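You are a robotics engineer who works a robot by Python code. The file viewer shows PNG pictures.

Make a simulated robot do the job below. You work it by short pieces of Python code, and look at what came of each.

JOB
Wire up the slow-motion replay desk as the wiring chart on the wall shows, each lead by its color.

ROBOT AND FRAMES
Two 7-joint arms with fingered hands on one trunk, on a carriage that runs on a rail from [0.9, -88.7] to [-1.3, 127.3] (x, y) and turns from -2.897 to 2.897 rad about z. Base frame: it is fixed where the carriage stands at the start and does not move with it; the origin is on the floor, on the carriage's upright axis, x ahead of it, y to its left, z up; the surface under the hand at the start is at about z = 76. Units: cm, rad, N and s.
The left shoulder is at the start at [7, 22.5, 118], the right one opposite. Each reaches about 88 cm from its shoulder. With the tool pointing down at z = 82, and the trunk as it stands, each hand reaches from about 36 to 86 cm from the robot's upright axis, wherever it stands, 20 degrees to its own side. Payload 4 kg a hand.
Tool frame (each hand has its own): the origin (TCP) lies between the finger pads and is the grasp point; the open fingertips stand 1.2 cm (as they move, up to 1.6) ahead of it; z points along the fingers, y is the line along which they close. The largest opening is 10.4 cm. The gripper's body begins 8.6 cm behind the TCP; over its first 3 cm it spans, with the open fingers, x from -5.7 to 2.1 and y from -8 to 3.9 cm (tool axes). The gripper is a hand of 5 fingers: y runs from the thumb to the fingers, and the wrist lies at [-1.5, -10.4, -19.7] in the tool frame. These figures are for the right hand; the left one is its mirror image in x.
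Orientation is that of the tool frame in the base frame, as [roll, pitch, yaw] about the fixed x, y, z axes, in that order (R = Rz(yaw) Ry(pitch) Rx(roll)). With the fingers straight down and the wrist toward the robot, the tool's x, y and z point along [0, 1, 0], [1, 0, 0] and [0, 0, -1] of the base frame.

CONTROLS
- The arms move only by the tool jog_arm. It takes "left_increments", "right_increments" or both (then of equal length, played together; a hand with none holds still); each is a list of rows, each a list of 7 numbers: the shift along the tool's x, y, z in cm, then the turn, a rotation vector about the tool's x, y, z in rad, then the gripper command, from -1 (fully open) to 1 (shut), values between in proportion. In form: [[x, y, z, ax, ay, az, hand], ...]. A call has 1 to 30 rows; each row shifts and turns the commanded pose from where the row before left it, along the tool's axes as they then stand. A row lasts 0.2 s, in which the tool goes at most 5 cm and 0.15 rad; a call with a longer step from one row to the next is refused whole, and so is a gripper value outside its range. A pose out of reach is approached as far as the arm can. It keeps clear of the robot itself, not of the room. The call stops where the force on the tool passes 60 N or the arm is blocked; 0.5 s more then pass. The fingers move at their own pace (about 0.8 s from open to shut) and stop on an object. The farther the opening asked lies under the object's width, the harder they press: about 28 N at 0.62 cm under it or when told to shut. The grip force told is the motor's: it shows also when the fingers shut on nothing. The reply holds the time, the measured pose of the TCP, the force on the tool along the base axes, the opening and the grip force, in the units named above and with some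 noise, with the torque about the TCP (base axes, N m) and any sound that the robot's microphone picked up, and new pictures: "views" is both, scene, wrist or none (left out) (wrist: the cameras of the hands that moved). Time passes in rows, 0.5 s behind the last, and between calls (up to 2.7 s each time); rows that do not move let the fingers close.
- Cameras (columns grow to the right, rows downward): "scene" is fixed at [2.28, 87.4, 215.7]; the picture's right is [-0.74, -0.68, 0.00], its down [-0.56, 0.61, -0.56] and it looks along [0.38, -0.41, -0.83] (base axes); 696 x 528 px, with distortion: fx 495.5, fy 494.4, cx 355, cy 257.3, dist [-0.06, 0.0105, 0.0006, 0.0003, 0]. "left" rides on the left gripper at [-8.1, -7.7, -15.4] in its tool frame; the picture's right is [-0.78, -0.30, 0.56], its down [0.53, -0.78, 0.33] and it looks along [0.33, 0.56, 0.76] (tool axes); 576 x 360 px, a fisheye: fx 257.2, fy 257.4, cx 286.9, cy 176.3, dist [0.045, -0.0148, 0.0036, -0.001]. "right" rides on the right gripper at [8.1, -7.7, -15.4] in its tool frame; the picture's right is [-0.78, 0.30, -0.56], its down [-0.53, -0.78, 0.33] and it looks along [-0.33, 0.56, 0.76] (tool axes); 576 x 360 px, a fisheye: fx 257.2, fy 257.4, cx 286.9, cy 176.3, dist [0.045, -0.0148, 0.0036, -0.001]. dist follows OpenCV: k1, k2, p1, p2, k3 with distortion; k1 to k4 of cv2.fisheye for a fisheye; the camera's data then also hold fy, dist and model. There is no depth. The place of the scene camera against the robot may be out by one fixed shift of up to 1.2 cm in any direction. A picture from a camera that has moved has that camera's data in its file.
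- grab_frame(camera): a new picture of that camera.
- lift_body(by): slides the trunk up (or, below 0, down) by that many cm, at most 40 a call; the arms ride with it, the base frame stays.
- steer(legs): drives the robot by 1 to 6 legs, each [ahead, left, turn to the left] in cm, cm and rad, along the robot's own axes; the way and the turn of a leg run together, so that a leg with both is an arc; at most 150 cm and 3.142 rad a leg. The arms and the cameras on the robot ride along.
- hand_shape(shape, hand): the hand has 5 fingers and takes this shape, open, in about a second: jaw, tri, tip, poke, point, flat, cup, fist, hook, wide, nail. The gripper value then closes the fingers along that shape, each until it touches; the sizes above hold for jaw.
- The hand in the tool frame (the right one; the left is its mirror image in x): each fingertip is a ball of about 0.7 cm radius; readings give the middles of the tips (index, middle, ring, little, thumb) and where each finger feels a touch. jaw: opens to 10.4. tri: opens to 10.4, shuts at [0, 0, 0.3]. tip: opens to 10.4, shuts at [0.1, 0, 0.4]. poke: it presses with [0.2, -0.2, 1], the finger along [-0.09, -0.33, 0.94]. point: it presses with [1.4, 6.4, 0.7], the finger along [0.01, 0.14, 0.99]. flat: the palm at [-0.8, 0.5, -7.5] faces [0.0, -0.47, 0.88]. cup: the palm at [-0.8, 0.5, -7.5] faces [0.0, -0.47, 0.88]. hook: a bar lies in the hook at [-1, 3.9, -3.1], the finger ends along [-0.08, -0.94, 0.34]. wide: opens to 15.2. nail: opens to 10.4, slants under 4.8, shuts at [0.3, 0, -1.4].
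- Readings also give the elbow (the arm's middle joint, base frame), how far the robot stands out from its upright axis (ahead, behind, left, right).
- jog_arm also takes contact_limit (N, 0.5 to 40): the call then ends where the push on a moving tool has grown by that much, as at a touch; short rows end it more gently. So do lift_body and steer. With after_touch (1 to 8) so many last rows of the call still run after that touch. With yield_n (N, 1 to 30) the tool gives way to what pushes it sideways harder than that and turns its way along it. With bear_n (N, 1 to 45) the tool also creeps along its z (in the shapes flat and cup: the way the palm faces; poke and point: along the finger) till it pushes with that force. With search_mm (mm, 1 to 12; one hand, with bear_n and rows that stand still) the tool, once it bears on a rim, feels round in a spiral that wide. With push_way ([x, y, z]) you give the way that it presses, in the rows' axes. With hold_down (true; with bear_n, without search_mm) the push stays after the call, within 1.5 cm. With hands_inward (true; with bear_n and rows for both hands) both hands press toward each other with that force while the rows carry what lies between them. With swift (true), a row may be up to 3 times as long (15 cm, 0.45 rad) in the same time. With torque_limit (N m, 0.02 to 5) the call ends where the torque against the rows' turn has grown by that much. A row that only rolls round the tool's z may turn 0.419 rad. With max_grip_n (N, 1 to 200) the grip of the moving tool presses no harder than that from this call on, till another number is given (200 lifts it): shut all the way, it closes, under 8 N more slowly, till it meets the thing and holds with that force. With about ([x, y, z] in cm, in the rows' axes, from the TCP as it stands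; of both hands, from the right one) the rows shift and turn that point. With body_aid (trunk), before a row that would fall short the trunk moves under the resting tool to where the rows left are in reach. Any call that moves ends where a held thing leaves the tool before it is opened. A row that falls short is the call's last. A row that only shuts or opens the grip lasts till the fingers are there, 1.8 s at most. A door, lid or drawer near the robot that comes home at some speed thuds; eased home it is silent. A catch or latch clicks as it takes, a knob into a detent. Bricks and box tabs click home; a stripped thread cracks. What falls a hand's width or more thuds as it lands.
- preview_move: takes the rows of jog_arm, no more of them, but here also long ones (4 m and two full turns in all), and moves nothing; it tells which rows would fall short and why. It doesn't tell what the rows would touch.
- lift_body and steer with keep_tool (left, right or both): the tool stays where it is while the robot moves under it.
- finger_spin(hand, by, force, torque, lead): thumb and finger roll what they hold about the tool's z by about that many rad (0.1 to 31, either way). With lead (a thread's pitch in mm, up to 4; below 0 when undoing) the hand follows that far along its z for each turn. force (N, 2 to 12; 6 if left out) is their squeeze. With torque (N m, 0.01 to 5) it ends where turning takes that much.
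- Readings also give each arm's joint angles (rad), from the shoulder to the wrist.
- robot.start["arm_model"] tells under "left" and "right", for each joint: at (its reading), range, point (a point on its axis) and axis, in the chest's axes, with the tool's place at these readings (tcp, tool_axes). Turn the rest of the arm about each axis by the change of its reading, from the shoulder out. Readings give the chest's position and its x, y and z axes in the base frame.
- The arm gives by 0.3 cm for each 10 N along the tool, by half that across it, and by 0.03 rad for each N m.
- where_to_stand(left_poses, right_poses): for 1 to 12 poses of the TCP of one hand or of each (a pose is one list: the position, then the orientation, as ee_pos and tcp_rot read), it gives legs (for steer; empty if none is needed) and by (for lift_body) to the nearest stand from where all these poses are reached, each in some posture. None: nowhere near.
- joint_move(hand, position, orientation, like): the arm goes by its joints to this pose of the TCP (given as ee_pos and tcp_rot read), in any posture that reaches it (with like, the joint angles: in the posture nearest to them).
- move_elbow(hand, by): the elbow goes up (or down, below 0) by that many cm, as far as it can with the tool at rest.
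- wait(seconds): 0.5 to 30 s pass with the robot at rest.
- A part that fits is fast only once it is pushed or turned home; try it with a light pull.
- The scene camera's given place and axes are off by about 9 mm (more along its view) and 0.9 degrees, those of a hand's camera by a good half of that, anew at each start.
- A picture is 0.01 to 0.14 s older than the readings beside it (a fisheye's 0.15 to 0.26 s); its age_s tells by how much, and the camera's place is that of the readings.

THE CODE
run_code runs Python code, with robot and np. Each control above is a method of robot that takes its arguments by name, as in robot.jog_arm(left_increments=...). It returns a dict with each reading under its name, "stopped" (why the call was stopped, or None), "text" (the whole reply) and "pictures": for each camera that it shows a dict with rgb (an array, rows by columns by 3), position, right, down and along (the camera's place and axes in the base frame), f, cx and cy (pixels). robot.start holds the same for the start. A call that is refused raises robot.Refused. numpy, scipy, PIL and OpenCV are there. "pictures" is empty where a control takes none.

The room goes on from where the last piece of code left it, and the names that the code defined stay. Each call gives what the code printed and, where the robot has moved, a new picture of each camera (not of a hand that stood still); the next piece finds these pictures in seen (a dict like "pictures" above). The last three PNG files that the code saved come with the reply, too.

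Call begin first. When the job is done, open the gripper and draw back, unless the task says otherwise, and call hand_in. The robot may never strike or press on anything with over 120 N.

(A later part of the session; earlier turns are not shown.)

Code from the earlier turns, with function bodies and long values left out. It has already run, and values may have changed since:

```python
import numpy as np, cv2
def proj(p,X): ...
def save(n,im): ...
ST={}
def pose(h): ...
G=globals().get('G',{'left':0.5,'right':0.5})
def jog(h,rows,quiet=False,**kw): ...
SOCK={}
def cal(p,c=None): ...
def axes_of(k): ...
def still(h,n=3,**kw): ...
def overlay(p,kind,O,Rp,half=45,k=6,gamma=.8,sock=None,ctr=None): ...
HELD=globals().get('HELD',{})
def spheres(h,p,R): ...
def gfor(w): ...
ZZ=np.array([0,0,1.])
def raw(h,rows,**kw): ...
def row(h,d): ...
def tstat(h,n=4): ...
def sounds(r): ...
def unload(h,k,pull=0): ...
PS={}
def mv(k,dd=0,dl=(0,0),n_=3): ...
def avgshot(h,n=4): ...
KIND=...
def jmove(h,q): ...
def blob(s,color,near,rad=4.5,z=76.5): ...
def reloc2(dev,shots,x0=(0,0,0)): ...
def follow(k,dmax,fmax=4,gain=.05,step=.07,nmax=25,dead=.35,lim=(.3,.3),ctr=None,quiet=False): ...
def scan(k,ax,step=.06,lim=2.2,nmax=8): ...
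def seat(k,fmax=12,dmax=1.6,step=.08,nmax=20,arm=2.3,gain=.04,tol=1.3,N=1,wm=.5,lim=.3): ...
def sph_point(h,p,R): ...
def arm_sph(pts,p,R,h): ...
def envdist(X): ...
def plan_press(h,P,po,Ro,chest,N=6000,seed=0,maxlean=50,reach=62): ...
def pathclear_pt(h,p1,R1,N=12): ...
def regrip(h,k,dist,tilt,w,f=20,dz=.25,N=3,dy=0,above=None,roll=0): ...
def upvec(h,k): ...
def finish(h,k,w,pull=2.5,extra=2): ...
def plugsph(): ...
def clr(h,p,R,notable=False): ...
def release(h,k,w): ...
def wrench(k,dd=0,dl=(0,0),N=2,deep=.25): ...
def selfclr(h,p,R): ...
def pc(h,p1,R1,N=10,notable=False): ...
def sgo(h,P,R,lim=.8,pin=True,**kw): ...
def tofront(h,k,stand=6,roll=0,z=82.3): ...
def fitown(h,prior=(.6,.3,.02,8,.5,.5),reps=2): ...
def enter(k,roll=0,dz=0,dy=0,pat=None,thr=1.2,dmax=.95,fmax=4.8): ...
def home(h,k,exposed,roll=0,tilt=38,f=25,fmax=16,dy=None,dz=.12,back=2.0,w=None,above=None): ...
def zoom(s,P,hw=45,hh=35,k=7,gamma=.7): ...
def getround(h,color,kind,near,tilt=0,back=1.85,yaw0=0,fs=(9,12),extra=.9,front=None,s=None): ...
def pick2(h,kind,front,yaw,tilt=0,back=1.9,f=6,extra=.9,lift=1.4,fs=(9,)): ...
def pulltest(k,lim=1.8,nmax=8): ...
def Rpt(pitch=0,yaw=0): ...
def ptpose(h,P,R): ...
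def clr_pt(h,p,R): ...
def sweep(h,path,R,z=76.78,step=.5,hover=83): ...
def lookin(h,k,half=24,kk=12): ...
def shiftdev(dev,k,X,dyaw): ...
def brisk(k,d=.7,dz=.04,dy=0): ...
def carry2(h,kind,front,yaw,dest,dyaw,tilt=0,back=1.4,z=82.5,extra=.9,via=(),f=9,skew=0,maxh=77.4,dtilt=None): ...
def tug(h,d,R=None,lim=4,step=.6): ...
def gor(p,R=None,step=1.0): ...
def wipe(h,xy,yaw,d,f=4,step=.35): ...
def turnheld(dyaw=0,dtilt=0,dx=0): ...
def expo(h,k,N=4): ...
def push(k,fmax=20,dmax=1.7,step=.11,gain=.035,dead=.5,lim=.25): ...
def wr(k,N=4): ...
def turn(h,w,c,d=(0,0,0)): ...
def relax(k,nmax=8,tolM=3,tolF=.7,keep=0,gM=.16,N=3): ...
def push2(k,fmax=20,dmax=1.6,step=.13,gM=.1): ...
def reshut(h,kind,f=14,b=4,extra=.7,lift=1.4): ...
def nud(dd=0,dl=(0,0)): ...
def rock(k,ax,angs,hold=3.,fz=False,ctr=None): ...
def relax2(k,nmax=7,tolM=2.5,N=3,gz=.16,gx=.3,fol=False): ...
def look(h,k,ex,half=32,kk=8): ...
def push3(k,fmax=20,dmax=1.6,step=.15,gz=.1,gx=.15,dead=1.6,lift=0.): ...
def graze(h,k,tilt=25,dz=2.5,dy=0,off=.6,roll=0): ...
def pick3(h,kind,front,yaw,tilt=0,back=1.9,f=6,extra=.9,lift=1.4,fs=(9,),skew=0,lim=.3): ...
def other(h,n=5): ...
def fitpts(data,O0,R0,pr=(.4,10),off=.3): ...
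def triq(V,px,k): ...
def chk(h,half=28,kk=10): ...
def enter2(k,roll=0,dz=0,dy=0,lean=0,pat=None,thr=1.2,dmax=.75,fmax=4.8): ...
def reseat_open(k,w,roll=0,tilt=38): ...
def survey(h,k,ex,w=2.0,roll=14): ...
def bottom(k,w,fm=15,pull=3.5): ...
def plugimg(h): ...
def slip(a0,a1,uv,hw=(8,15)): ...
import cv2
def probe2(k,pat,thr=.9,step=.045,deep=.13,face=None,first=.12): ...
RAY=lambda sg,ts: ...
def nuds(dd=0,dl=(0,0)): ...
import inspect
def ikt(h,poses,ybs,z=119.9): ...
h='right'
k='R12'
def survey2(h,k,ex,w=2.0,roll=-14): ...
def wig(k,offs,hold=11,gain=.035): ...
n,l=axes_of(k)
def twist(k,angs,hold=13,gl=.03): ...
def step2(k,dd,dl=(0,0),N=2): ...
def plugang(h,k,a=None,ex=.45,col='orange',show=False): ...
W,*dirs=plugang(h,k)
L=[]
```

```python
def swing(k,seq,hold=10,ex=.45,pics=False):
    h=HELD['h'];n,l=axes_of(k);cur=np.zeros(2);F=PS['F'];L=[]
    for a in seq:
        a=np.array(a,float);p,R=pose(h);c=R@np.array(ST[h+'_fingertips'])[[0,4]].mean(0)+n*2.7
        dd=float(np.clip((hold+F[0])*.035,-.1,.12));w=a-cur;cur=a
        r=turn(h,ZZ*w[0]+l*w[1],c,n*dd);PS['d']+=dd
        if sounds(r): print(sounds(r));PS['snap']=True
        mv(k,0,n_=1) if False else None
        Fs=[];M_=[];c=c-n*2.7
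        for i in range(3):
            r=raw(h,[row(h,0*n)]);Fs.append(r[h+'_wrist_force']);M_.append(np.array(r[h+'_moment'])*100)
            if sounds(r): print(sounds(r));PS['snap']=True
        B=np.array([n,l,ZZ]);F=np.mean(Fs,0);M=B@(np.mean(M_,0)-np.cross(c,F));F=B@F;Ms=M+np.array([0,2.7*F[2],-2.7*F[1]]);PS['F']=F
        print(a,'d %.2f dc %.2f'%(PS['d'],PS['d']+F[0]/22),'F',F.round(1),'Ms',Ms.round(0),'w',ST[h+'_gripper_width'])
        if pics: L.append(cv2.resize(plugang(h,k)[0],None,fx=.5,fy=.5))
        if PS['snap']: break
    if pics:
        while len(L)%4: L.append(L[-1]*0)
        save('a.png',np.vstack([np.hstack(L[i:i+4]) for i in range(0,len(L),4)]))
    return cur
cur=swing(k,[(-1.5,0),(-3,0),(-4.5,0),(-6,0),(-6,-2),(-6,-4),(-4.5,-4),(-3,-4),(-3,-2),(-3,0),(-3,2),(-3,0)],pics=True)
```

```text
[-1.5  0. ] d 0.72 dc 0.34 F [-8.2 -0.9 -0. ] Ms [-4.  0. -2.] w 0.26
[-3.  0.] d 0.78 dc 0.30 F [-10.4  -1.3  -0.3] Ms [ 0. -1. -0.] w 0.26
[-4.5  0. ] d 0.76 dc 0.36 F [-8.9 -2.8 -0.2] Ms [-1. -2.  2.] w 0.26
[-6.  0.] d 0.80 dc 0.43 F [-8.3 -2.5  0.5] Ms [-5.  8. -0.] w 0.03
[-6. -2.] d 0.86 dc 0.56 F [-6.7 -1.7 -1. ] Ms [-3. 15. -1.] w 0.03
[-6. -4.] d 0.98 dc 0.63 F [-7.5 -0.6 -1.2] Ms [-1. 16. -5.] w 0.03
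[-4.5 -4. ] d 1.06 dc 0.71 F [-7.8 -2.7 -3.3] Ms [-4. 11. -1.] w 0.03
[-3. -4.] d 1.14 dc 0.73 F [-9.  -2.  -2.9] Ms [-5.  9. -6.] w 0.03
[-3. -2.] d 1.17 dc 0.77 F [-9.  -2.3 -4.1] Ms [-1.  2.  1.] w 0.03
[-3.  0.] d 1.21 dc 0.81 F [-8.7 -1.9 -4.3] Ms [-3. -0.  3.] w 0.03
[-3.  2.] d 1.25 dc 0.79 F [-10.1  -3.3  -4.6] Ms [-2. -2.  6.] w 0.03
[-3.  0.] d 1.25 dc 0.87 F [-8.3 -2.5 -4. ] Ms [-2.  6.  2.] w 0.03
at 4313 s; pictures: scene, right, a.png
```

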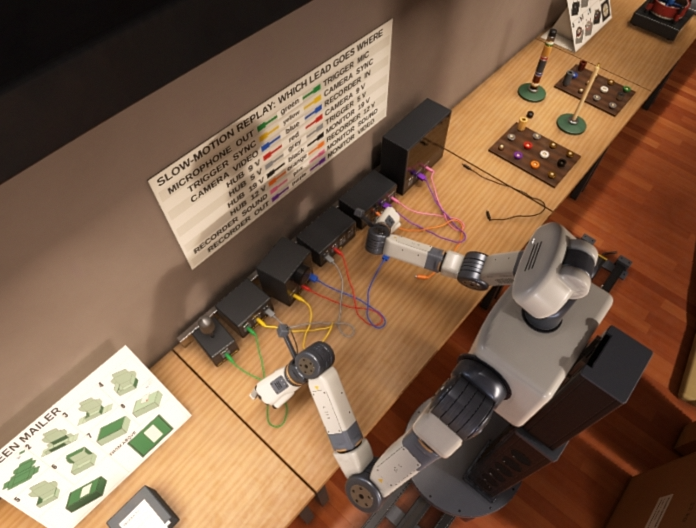

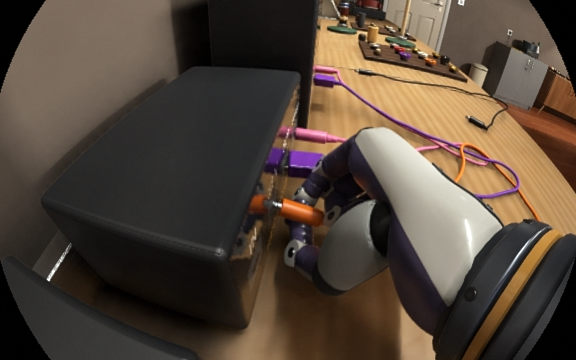

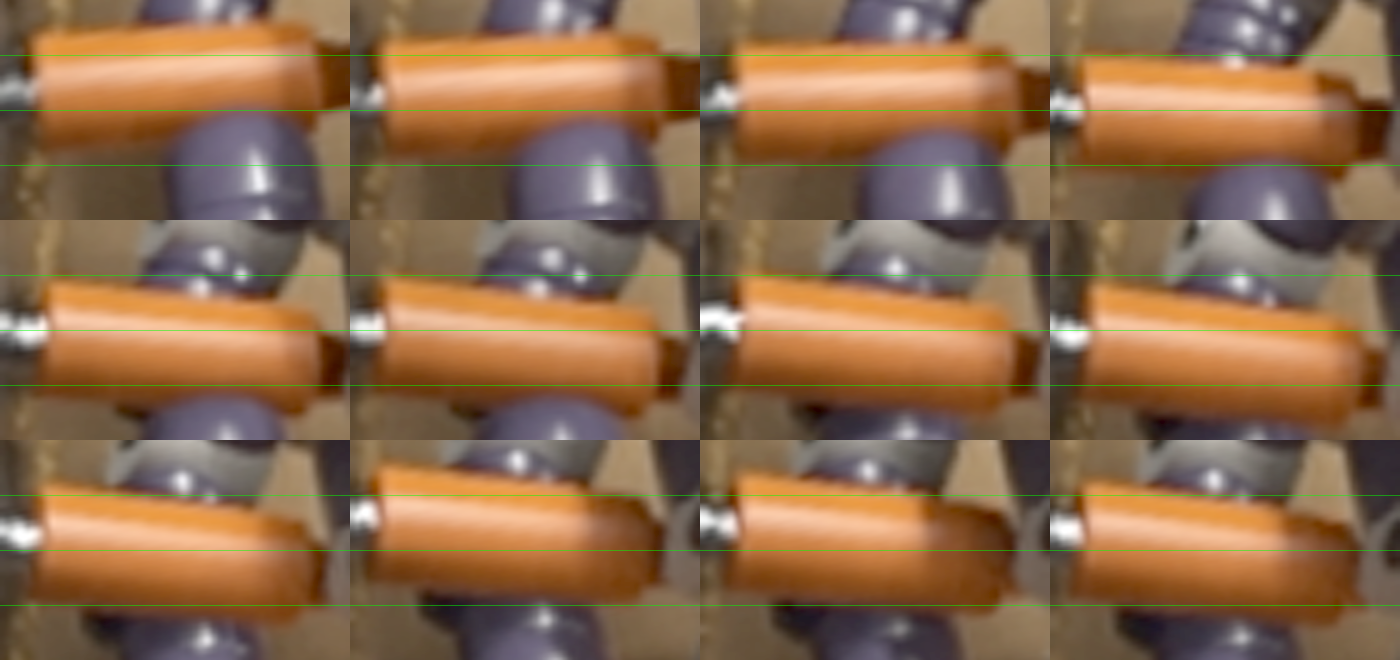

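```python
mv(k,-.35)
G[h]=gfor(2.0);r=still(h,n=4)
U=upvec(h,k)
jog(h,[row(h,-n*.1+U*.3)]*3,contact_limit=4)
V=survey2(h,k,.45)
```

```text
right p=[69.22  0.73 77.63] F=[-3.6   4.08  1.89] w=2.20 gf=0.0 | right_touch: [[0.01, 4.35, -2.2], [-0.59, 0.89, -2.32], -, -, -]
right p=[68.98  0.58 79.02] F=[-0.5  0.6 -0.1] w=2.05 gf=0.1
R 3 obs, moved [-0.   -0.14  0.  ] rms 0.30
{'RIN': array([70.38,  5.13, 79.93]), 'R12': array([70.32,  0.73, 79.94]), 'ROUT': array([70.25, -3.69, 79.98]), 'RSND': array([70.21, -8.11, 79.98])} yaw -0.8
at 4327 s; pictures: scene, right, a.png
```

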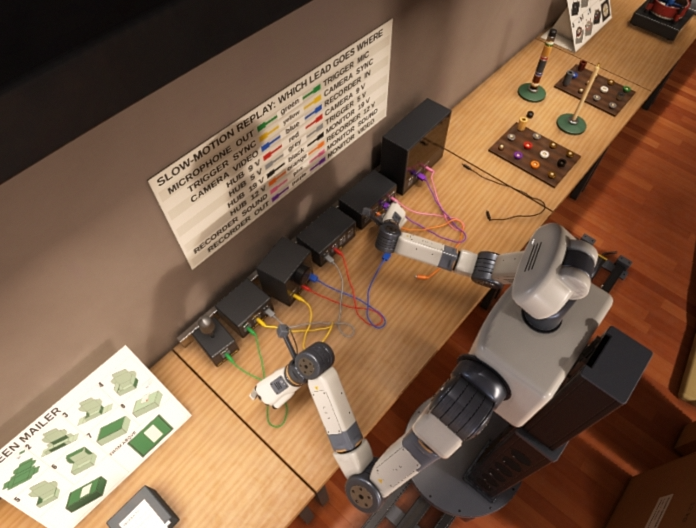

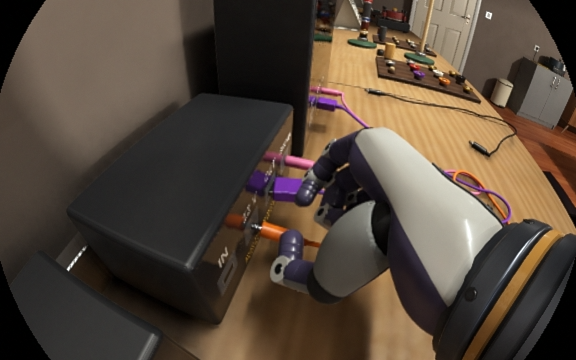

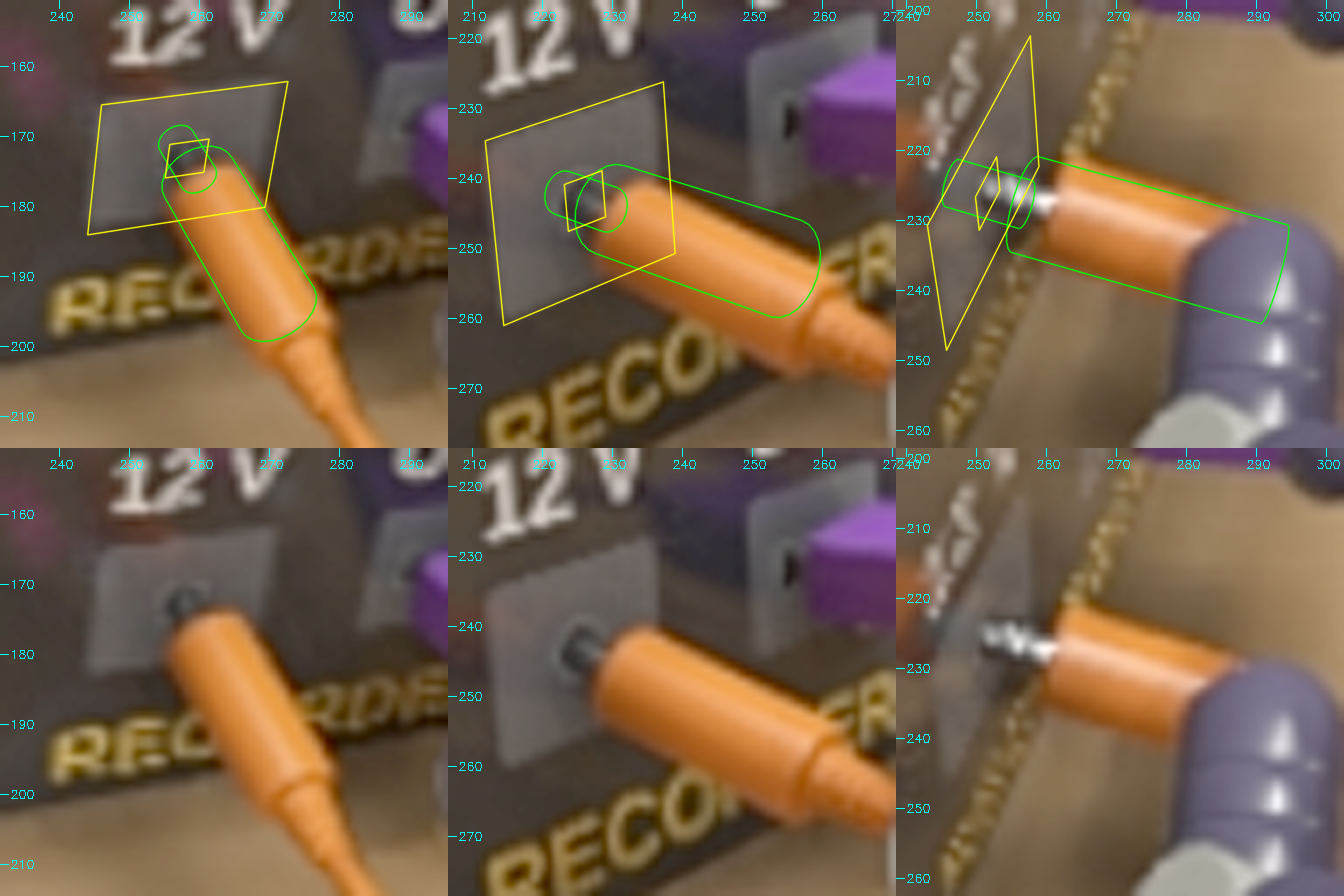

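```python
n,l=axes_of(k)
Q=triq(V[:2],{'rear':[(274.7,197.5),(259.5,261.5)],'front':[(260.8,177.8),(231.5,246.8)]},k)
regrip(h,k,2.85,38,2.0,f=40,dz=-.33,dy=0,roll=-14,N=5);tstat(h,3)
F,M,Ms=step2(k,0);L=[plugang(h,k,ex=.75)[0]]
for i in range(3): step2(k,.05,(0,.09))
L.append(plugang(h,k,ex=.75)[0]);save('a.png',np.hstack(L))
```

```text
rear [-2.81 -0.86 -1.14] 1.2
front [-0.51 -0.12 -0.23] 0.1
right p=[68.12  0.46 78.17] F=[-1.73  0.13 -0.11] w=0.41 gf=27.8 | right_touch: [[0.26, 0.33, -0.81], -, -, -, [0.38, -0.68, -0.91]]
touch [ 0.33  0.38 -0.81  0.41 -0.68 -0.85] w,gf [ 0.41 28.07] tips [ 0.43  0.81 -1.3   0.31 -1.21 -1.48] others []
d 0.00 dc -0.12 [0. 0.] F [-2.7 -0.1  0. ] M [-1.  1.  1.] Ms [-1.  1.  1.] 
d 0.05 dc -0.11 [0.   0.09] F [-3.5  0.3 -1.1] M [1. 7. 2.] Ms [1. 4. 1.] 
d 0.10 dc -0.10 [0.   0.18] F [-4.4  0.6 -1.1] M [-2.  3.  5.] Ms [-2.  0.  4.] 
d 0.15 dc -0.10 [0.   0.27] F [-5.5 -0.3 -2. ] M [-1.  5.  2.] Ms [-1.  0.  3.]
at 4343 s; pictures: scene, right, a.png
```

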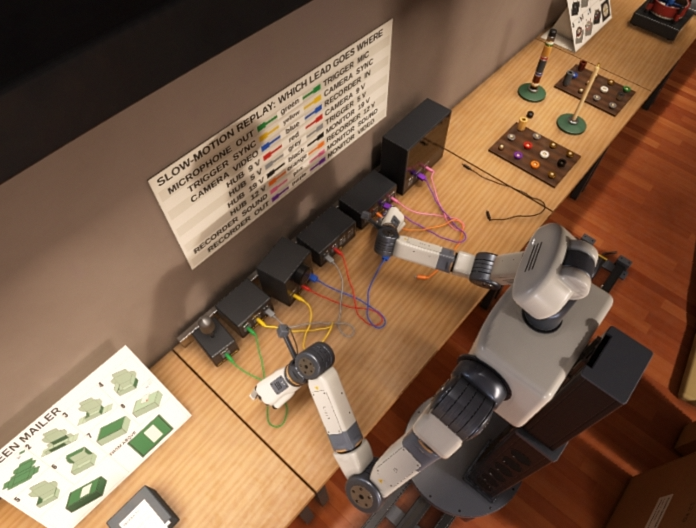

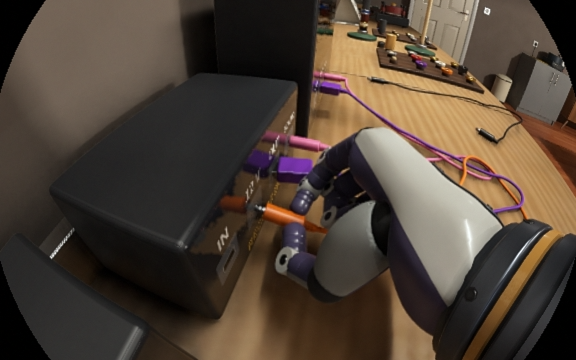

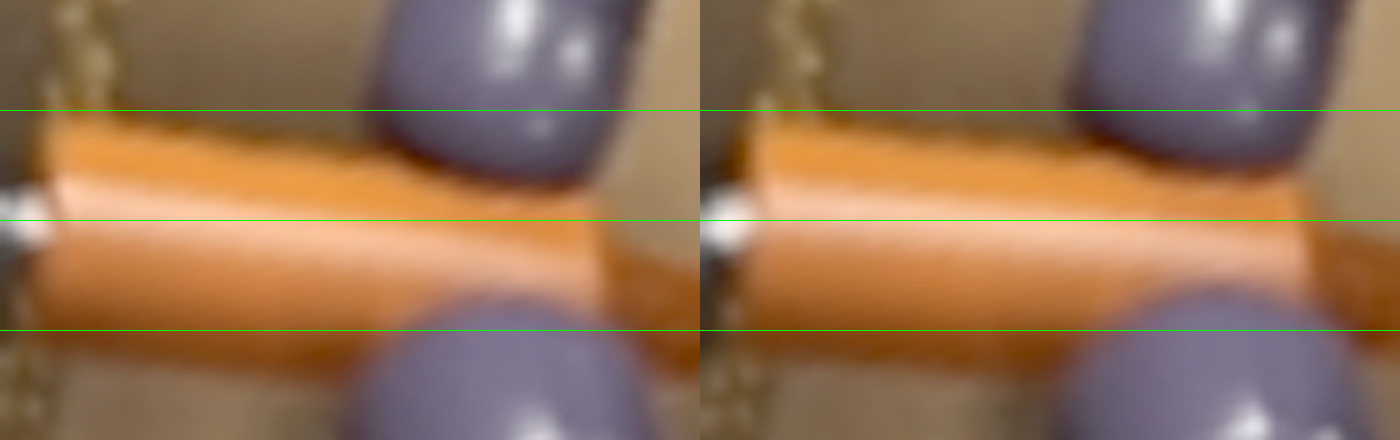

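```python
PS['snap']=False
cur=swing(k,[(0,1.5),(0,3),(0,4.5),(0,6)],hold=5,pics=True);tstat(h,2)
```

```text
[0.  1.5] d 0.13 dc -0.06 F [-4.1  0.5 -1.6] Ms [1. 1. 2.] w 0.35
[0. 3.] d 0.16 dc -0.06 F [-5.  -0.1 -2. ] Ms [ 1. -0. -1.] w 0.37
[0.  4.5] d 0.16 dc -0.08 F [-5.3  0.3 -2.4] Ms [ 0. -2.  2.] w 0.37
[0. 6.] d 0.15 dc -0.10 F [-5.6  0.4 -1.9] Ms [-1.  2.  2.] w 0.37
touch [ 0.3   0.43 -0.79  0.38 -0.7  -1.05] w,gf [ 0.37 28.2 ] tips [ 0.53  0.73 -1.32  0.22 -1.19 -1.49] others []
at 4350 s; pictures: scene, right, a.png
```

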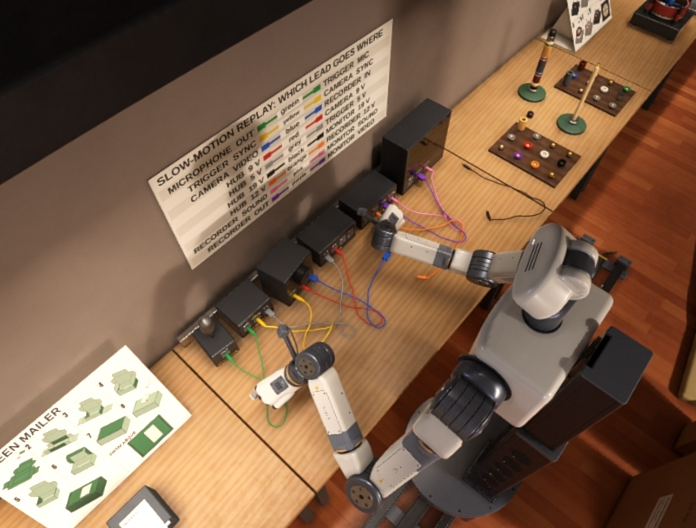

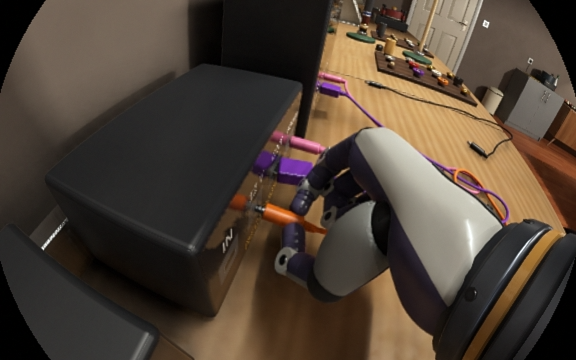

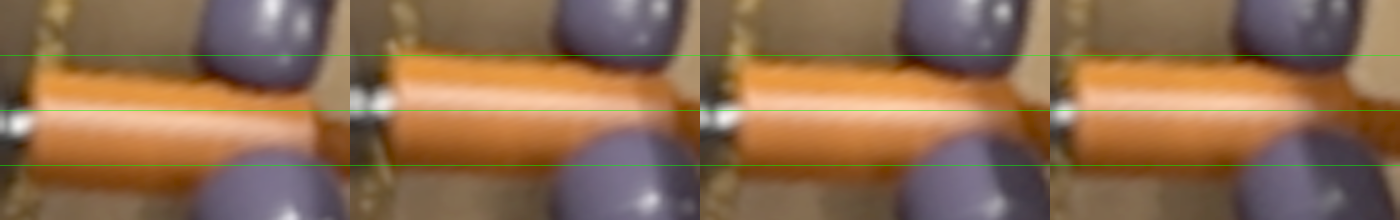

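```python
step2(k,.08,(0,-.05));step2(k,.08,(0,-.05))
unload(h,k)
V=survey2(h,k,.45)
```

```text
d 0.23 dc -0.07 [0.   0.22] F [-6.6  0.6 -1.1] M [0. 4. 3.] Ms [0. 2. 1.] 
d 0.31 dc 0.01 [0.   0.17] F [-6.6  1.  -1.5] M [2. 6. 2.] Ms [ 2.  2. -0.] 
force [ 0.28 -0.6  -0.65]
right p=[64.95 -0.94 82.57] F=[-0.4  1.1  0. ] w=2.02 gf=0.1 err 0.31 cm 0.010 rad
R 2 obs, moved [ 0.06  0.16 -0.06] rms 0.45
{'RIN': array([70.45,  5.29, 79.93]), 'R12': array([70.39,  0.89, 79.94]), 'ROUT': array([70.31, -3.53, 79.98]), 'RSND': array([70.27, -7.95, 79.98])} yaw -0.8
at 4366 s; pictures: scene, right, a.png
```

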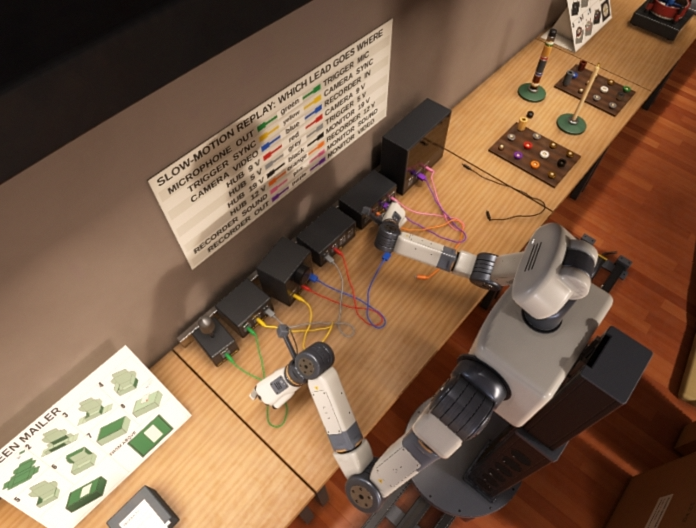

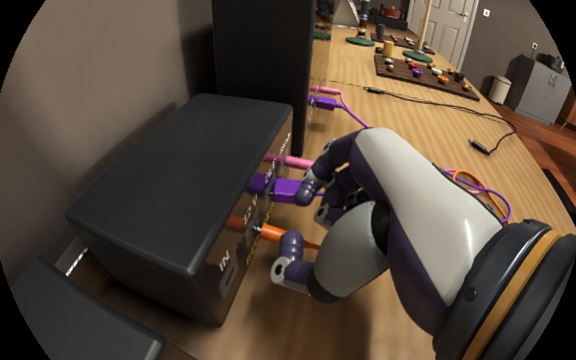

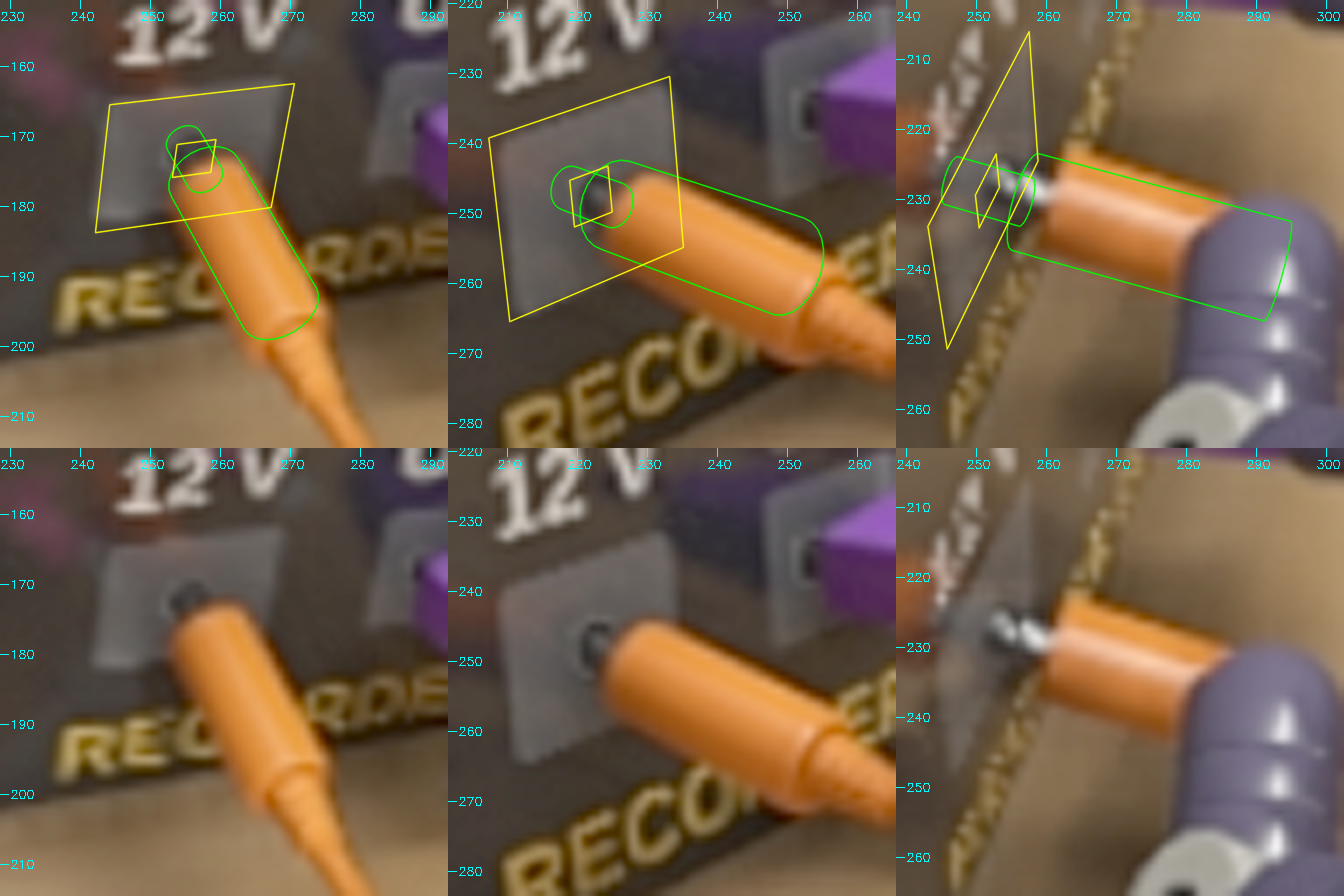

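```python
def rect3(V,k,ex=0):
    L=[]
    for a in V:
        W,sy,sz,vy,vz=plugang(h,k,a,ex=ex);print('visible dir y %.2f z %.2f'%(sy,sz));L.append(W)
    while len(L)<4: L.append(L[-1]*0)
    return np.vstack([np.hstack(L[:2]),np.hstack(L[2:])])
save('a.png',rect3(V,k,.45))
```

```text
visible dir y -0.87 z 0.50
visible dir y -0.54 z 0.84
visible dir y -0.83 z 0.56
at 4366 s; pictures: a.png
```

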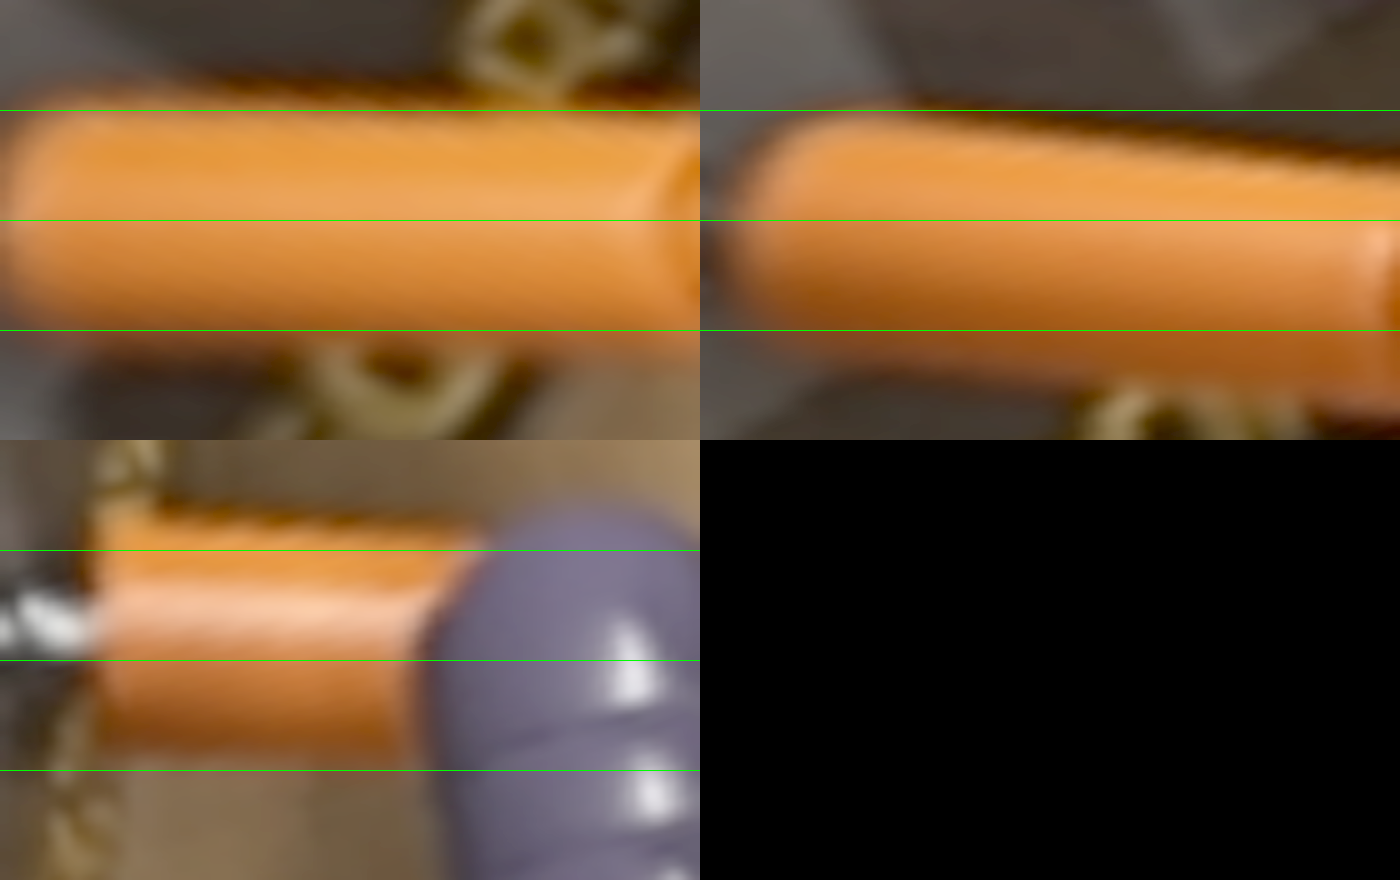

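```python
n,l=axes_of(k)
regrip(h,k,2.8,30,2.0,f=40,dz=-.55,dy=-.15,roll=-14,N=5);tstat(h,3)
step2(k,0);PS['snap']=False
cur=swing(k,[(0,0),(-1,2),(-2,4),(-3,6),(-4,8),(-4.5,9.5),(-4.5,9.5),(-4.5,9.5)],hold=4.5,pics=True);tstat(h,2)
```

```text
right p=[68.07  0.26 78.06] F=[-0.36 -0.26 -0.05] w=0.66 gf=28.3 | right_touch: [[0.38, 0.48, -1.49], -, -, -, [0.27, -0.61, -1.56]]
touch [ 0.41  0.48 -1.5   0.28 -0.61 -1.59] w,gf [ 0.66 27.9 ] tips [ 0.41  0.87 -1.43  0.29 -1.07 -1.6 ] others []
d 0.00 dc -0.01 [0. 0.] F [-0.3 -0.8 -0.1] M [-1.  1. -3.] Ms [-1.  1. -1.] 
[0. 0.] d 0.12 dc 0.02 F [-2.3 -1.2  0. ] Ms [ 1. -1.  2.] w 0.66
[-1.  2.] d 0.20 dc 0.07 F [-2.8 -2.   0.3] Ms [-0. -1.  2.] w 0.66
[-2.  4.] d 0.26 dc 0.04 F [-4.9 -2.   0.4] Ms [-2.  2. -1.] w 0.66
[-3.  6.] d 0.24 dc 0.02 F [-5.  -1.6 -0.9] Ms [-0. -4.  0.] w 0.66
[-4.  8.] d 0.23 dc 0.06 F [-3.6 -1.3  0. ] Ms [ 2. -1.  0.] w 0.66
[-4.5  9.5] d 0.26 dc 0.11 F [-3.2 -0.8  0. ] Ms [-1. -2.  1.] w 0.66
[-4.5  9.5] d 0.30 dc 0.08 F [-4.9 -1.1 -0. ] Ms [ 1. -0.  1.] w 0.66
[-4.5  9.5] d 0.29 dc 0.05 F [-5.2 -0.4  0. ] Ms [ 1. -1. -1.] w 0.66
touch [ 0.4   0.53 -1.52  0.3  -0.61 -1.61] w,gf [ 0.66 28.  ] tips [ 0.41  0.87 -1.43  0.3  -1.09 -1.59] others []
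at 4391 s; pictures: scene, right, a.png
```

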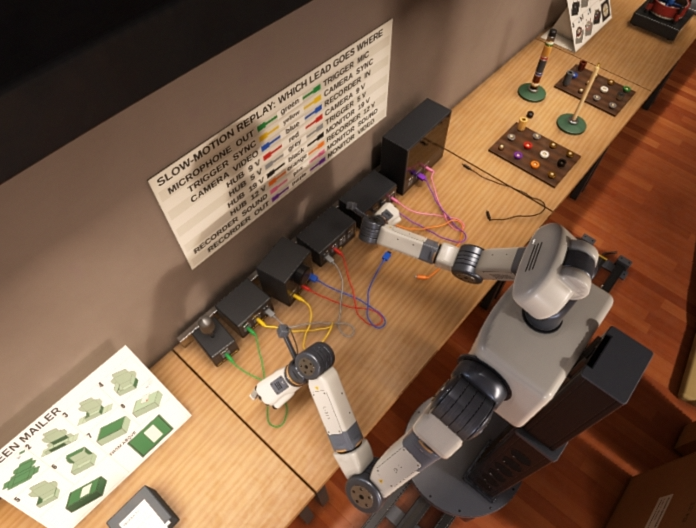

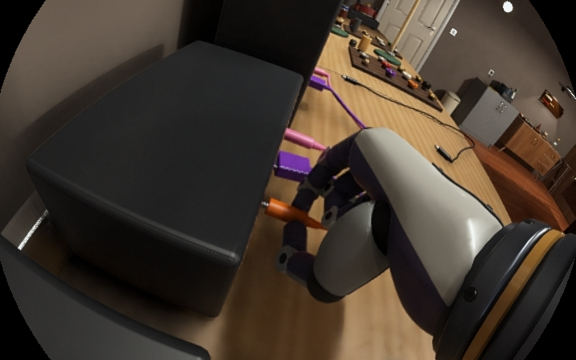

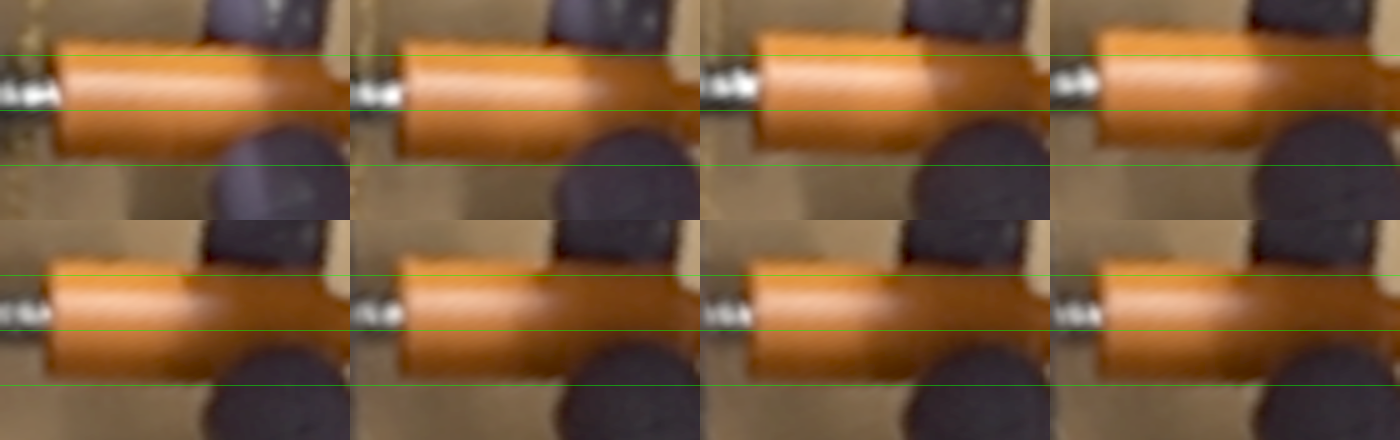

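```python
cur=swing(k,[(0,0),(0,0),(1.5,0),(0,1.5),(-1.5,0),(0,-1.5),(1.5,-1.5),(1.5,1.5),(-1.5,1.5),(-1.5,-1.5),(0,-1.5),(0,0)],hold=9,pics=True);tstat(h,2);print(clr(h,*pose(h)))
```

```text
[0. 0.] d 0.41 dc 0.13 F [-6.2 -1.   0. ] Ms [ 1. -2.  2.] w 0.67
[0. 0.] d 0.51 dc 0.18 F [-7.1 -0.9 -0.3] Ms [ 0. -2. -1.] w 0.67
[1.5 0. ] d 0.57 dc 0.19 F [-8.4 -1.  -0.4] Ms [ 3. -1.  2.] w 0.67
[0.  1.5] d 0.59 dc 0.18 F [-9.  -1.4  0.5] Ms [0. 1. 3.] w 0.67
[-1.5  0. ] d 0.59 dc 0.26 F [-7.3 -0.8 -0.2] Ms [ 0. -2.  0.] w 0.67
[ 0.  -1.5] d 0.65 dc 0.24 F [-9.  -2.  -0.1] Ms [-2.  1. -0.] w 0.67
[ 1.5 -1.5] d 0.65 dc 0.24 F [-9.  -0.9 -0. ] Ms [ 1. -1. -1.] w 0.67
[1.5 1.5] d 0.65 dc 0.28 F [-8.2 -1.9  0.2] Ms [ 1. -2.  0.] w 0.62
[-1.5  1.5] d 0.68 dc 0.24 F [-9.6 -1.8 -0.1] Ms [ 1. -3.  1.] w 0.62
[-1.5 -1.5] d 0.66 dc 0.24 F [-9.3 -1.8  0.7] Ms [-1.  2.  1.] w 0.68
[ 0.  -1.5] d 0.65 dc 0.32 F [-7.1 -1.4  0. ] Ms [ 0. -3. -0.] w 0.66
[0. 0.] d 0.71 dc 0.31 F [-8.9 -0.9  0.1] Ms [ 0. -1.  0.] w 0.66
touch [ 0.44  0.55 -1.48  0.33 -0.56 -1.62] w,gf [ 0.69 27.7 ] tips [ 0.38  0.98 -1.55  0.28 -1.09 -1.57] others []
[(0.66, 'plug', 6), (1.49, 'R', 2)]
at 4410 s; pictures: scene, right, a.png
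```

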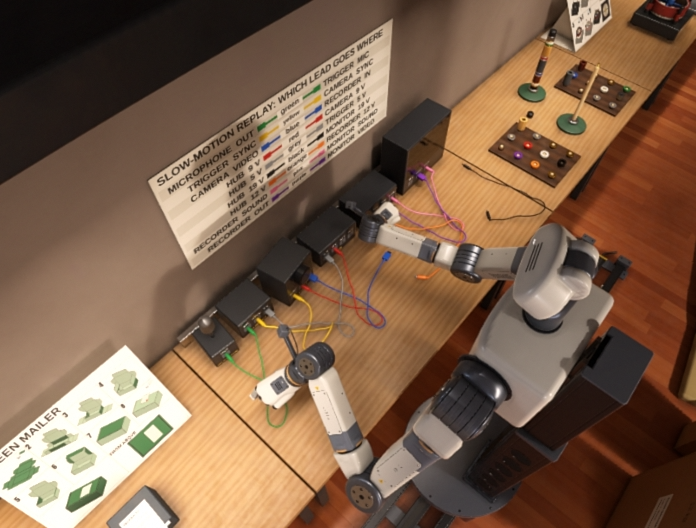

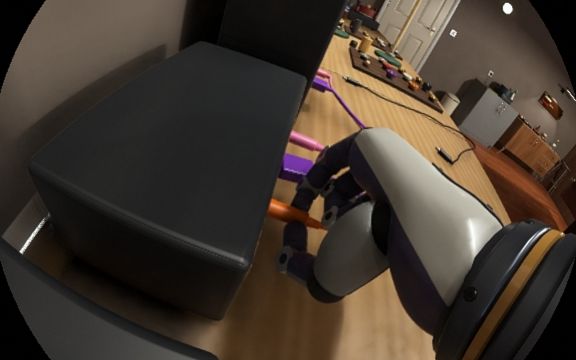

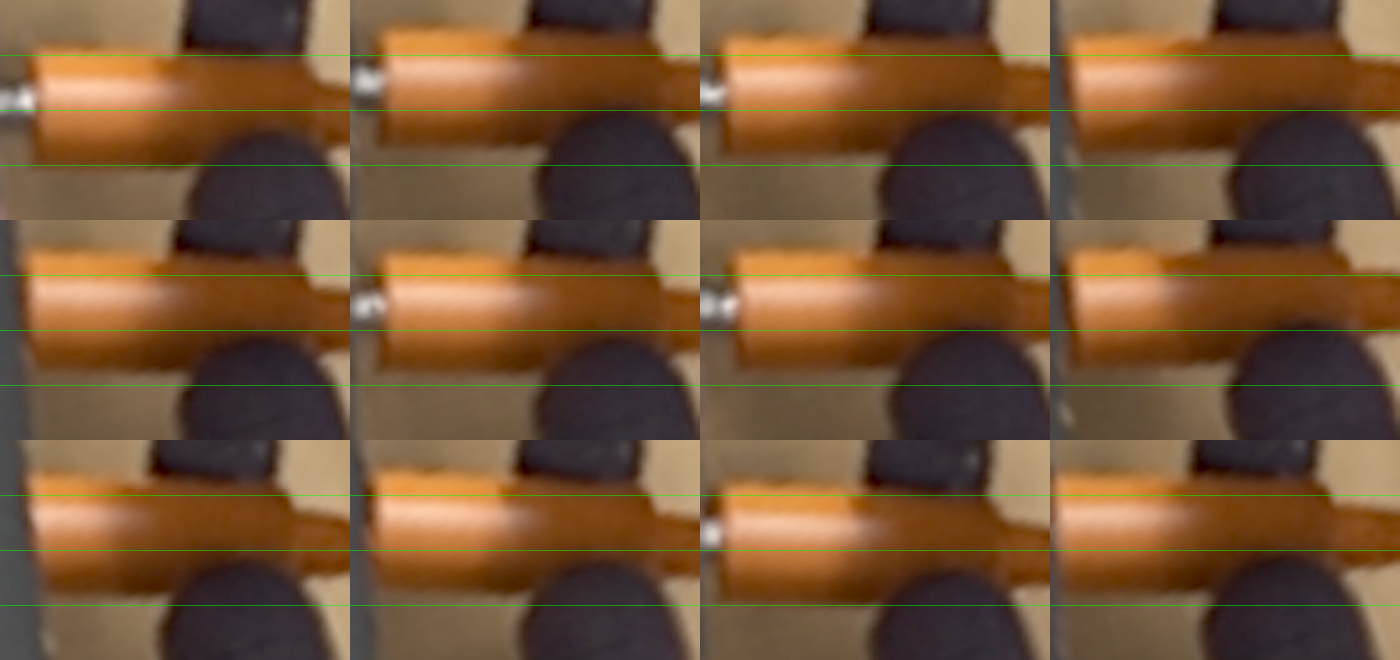

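```python
step2(k,.05,(-.09,0))
cur=swing(k,[(0,0),(0,0),(-1.5,0),(0,-1.5),(1.5,0),(0,1.5),(-1.5,1.5),(-1.5,-1.5),(1.5,-1.5),(1.5,1.5),(0,0),(0,0)],hold=14,pics=True);tstat(h,2);print(clr(h,*pose(h)))
```

```text
d 0.76 dc 0.35 [-0.09  0.  ] F [-9.1 -0.6  0.1] M [-1. -1. -0.] Ms [-1. -1.  1.] 
[0. 0.] d 0.88 dc 0.49 F [-8.7  0.   0.5] Ms [-1.  2.  1.] w 0.67
['heard: snap']
[0. 0.] d 1.00 dc 0.57 F [-9.5 -0.8 -0.3] Ms [1. 0. 0.] w 0.67
touch [ 0.34  0.43 -1.51  0.36 -0.69 -1.61] w,gf [ 0.67 28.05] tips [ 0.38  0.98 -1.55  0.25 -1.1  -1.61] others []
[(0.6, 'plug', 6), (1.23, 'R', 2)]
at 4415 s; pictures: scene, a.png
```

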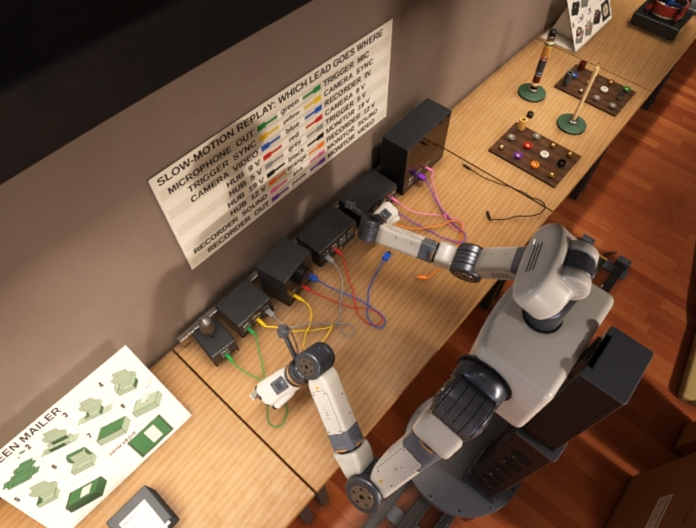

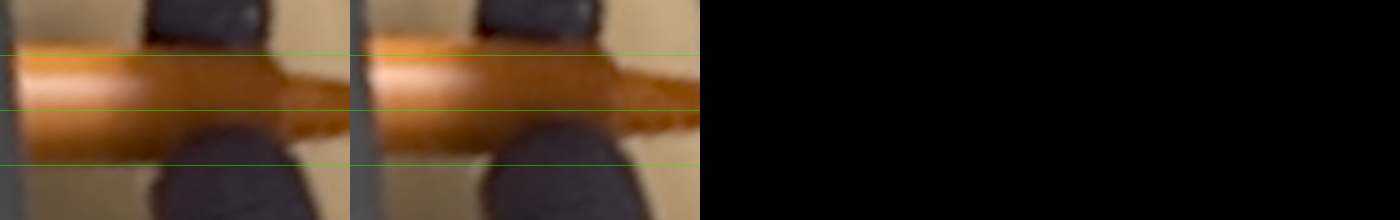

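```python
bottom(k,2.0)
a=graze(h,k,tilt=25,dz=3.0,dy=0,off=.8,roll=-8)
save('a.png',np.hstack([zoom(a,SOCK[q]-n*1.,hw=30,hh=30,k=7,gamma=.6) for q in('R12','ROUT','RSND')]))
```

```text
d 0.12 [0. 0.] F [-10.5  -0.3   0.2] M [ 1. -0.  1.] w 0.69
d 0.24 [0. 0.] F [-11.4  -0.9   1.1] M [ 2. -1.  0.] w 0.71
d 0.36 [0. 0.] F [-14.1  -0.4   0.7] M [-2.  1. -2.] w 0.73
d 0.48 [0. 0.] F [-17.2   0.2   0.5] M [ 2. -0. -1.] w 0.75
force [-0.22  0.2  -0.37]
force [ 3.29  0.07 -0.15]
force [ 0.74 -0.3   0.05]
at 4439 s; pictures: scene, right, a.png
```

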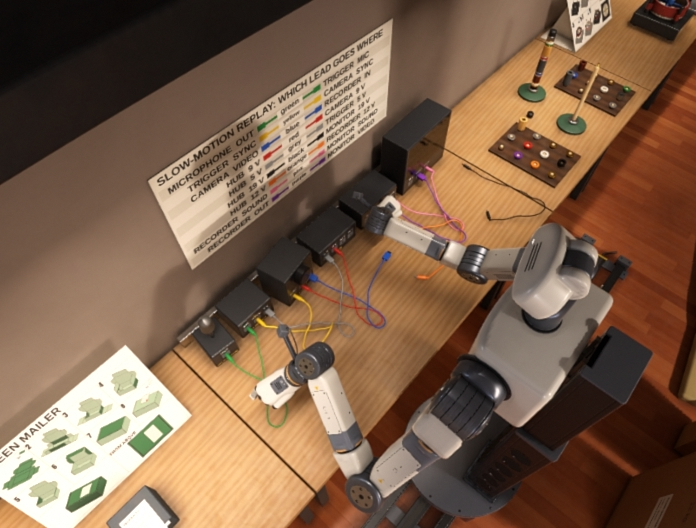

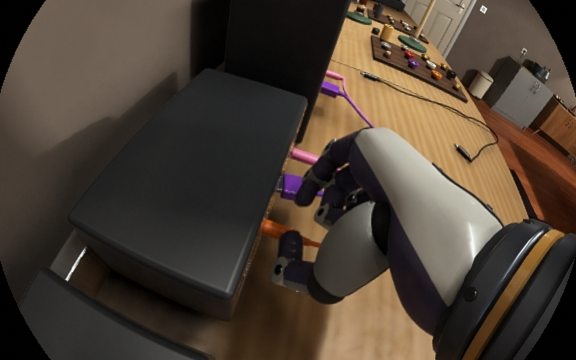

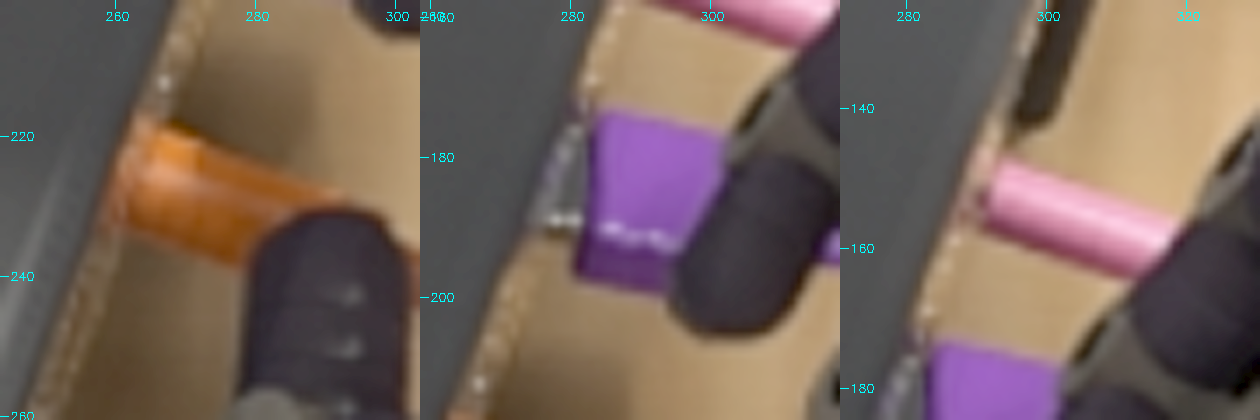

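```python
L=[]
for q in('ROUT','RSND'):
    a=graze(h,q,tilt=25,dz=3.2,dy=-2.5,off=.5,roll=5);n,l=axes_of(q);Rp=np.array([n,l,ZZ]).T
    L.append(np.vstack([overlay(cal(a),KIND[q],SOCK[q],Rp,sock=q,half=26,k=9,gamma=.6,ctr=SOCK[q]-n*1.),overlay(cal(a),None,SOCK[q],None,half=26,k=9,gamma=.6,ctr=SOCK[q]-n*1.)]))
save('a.png',np.hstack(L))
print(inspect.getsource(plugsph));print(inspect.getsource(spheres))
```

```text
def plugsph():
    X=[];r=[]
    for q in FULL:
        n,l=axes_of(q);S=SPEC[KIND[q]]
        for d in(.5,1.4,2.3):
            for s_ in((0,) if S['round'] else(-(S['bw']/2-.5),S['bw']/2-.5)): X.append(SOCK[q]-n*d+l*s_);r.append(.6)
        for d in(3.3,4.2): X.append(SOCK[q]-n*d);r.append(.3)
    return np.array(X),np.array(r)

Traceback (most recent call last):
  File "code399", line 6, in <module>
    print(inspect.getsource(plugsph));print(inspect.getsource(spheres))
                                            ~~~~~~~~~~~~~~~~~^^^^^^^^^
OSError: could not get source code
at 4443 s; pictures: scene, right, a.png
```

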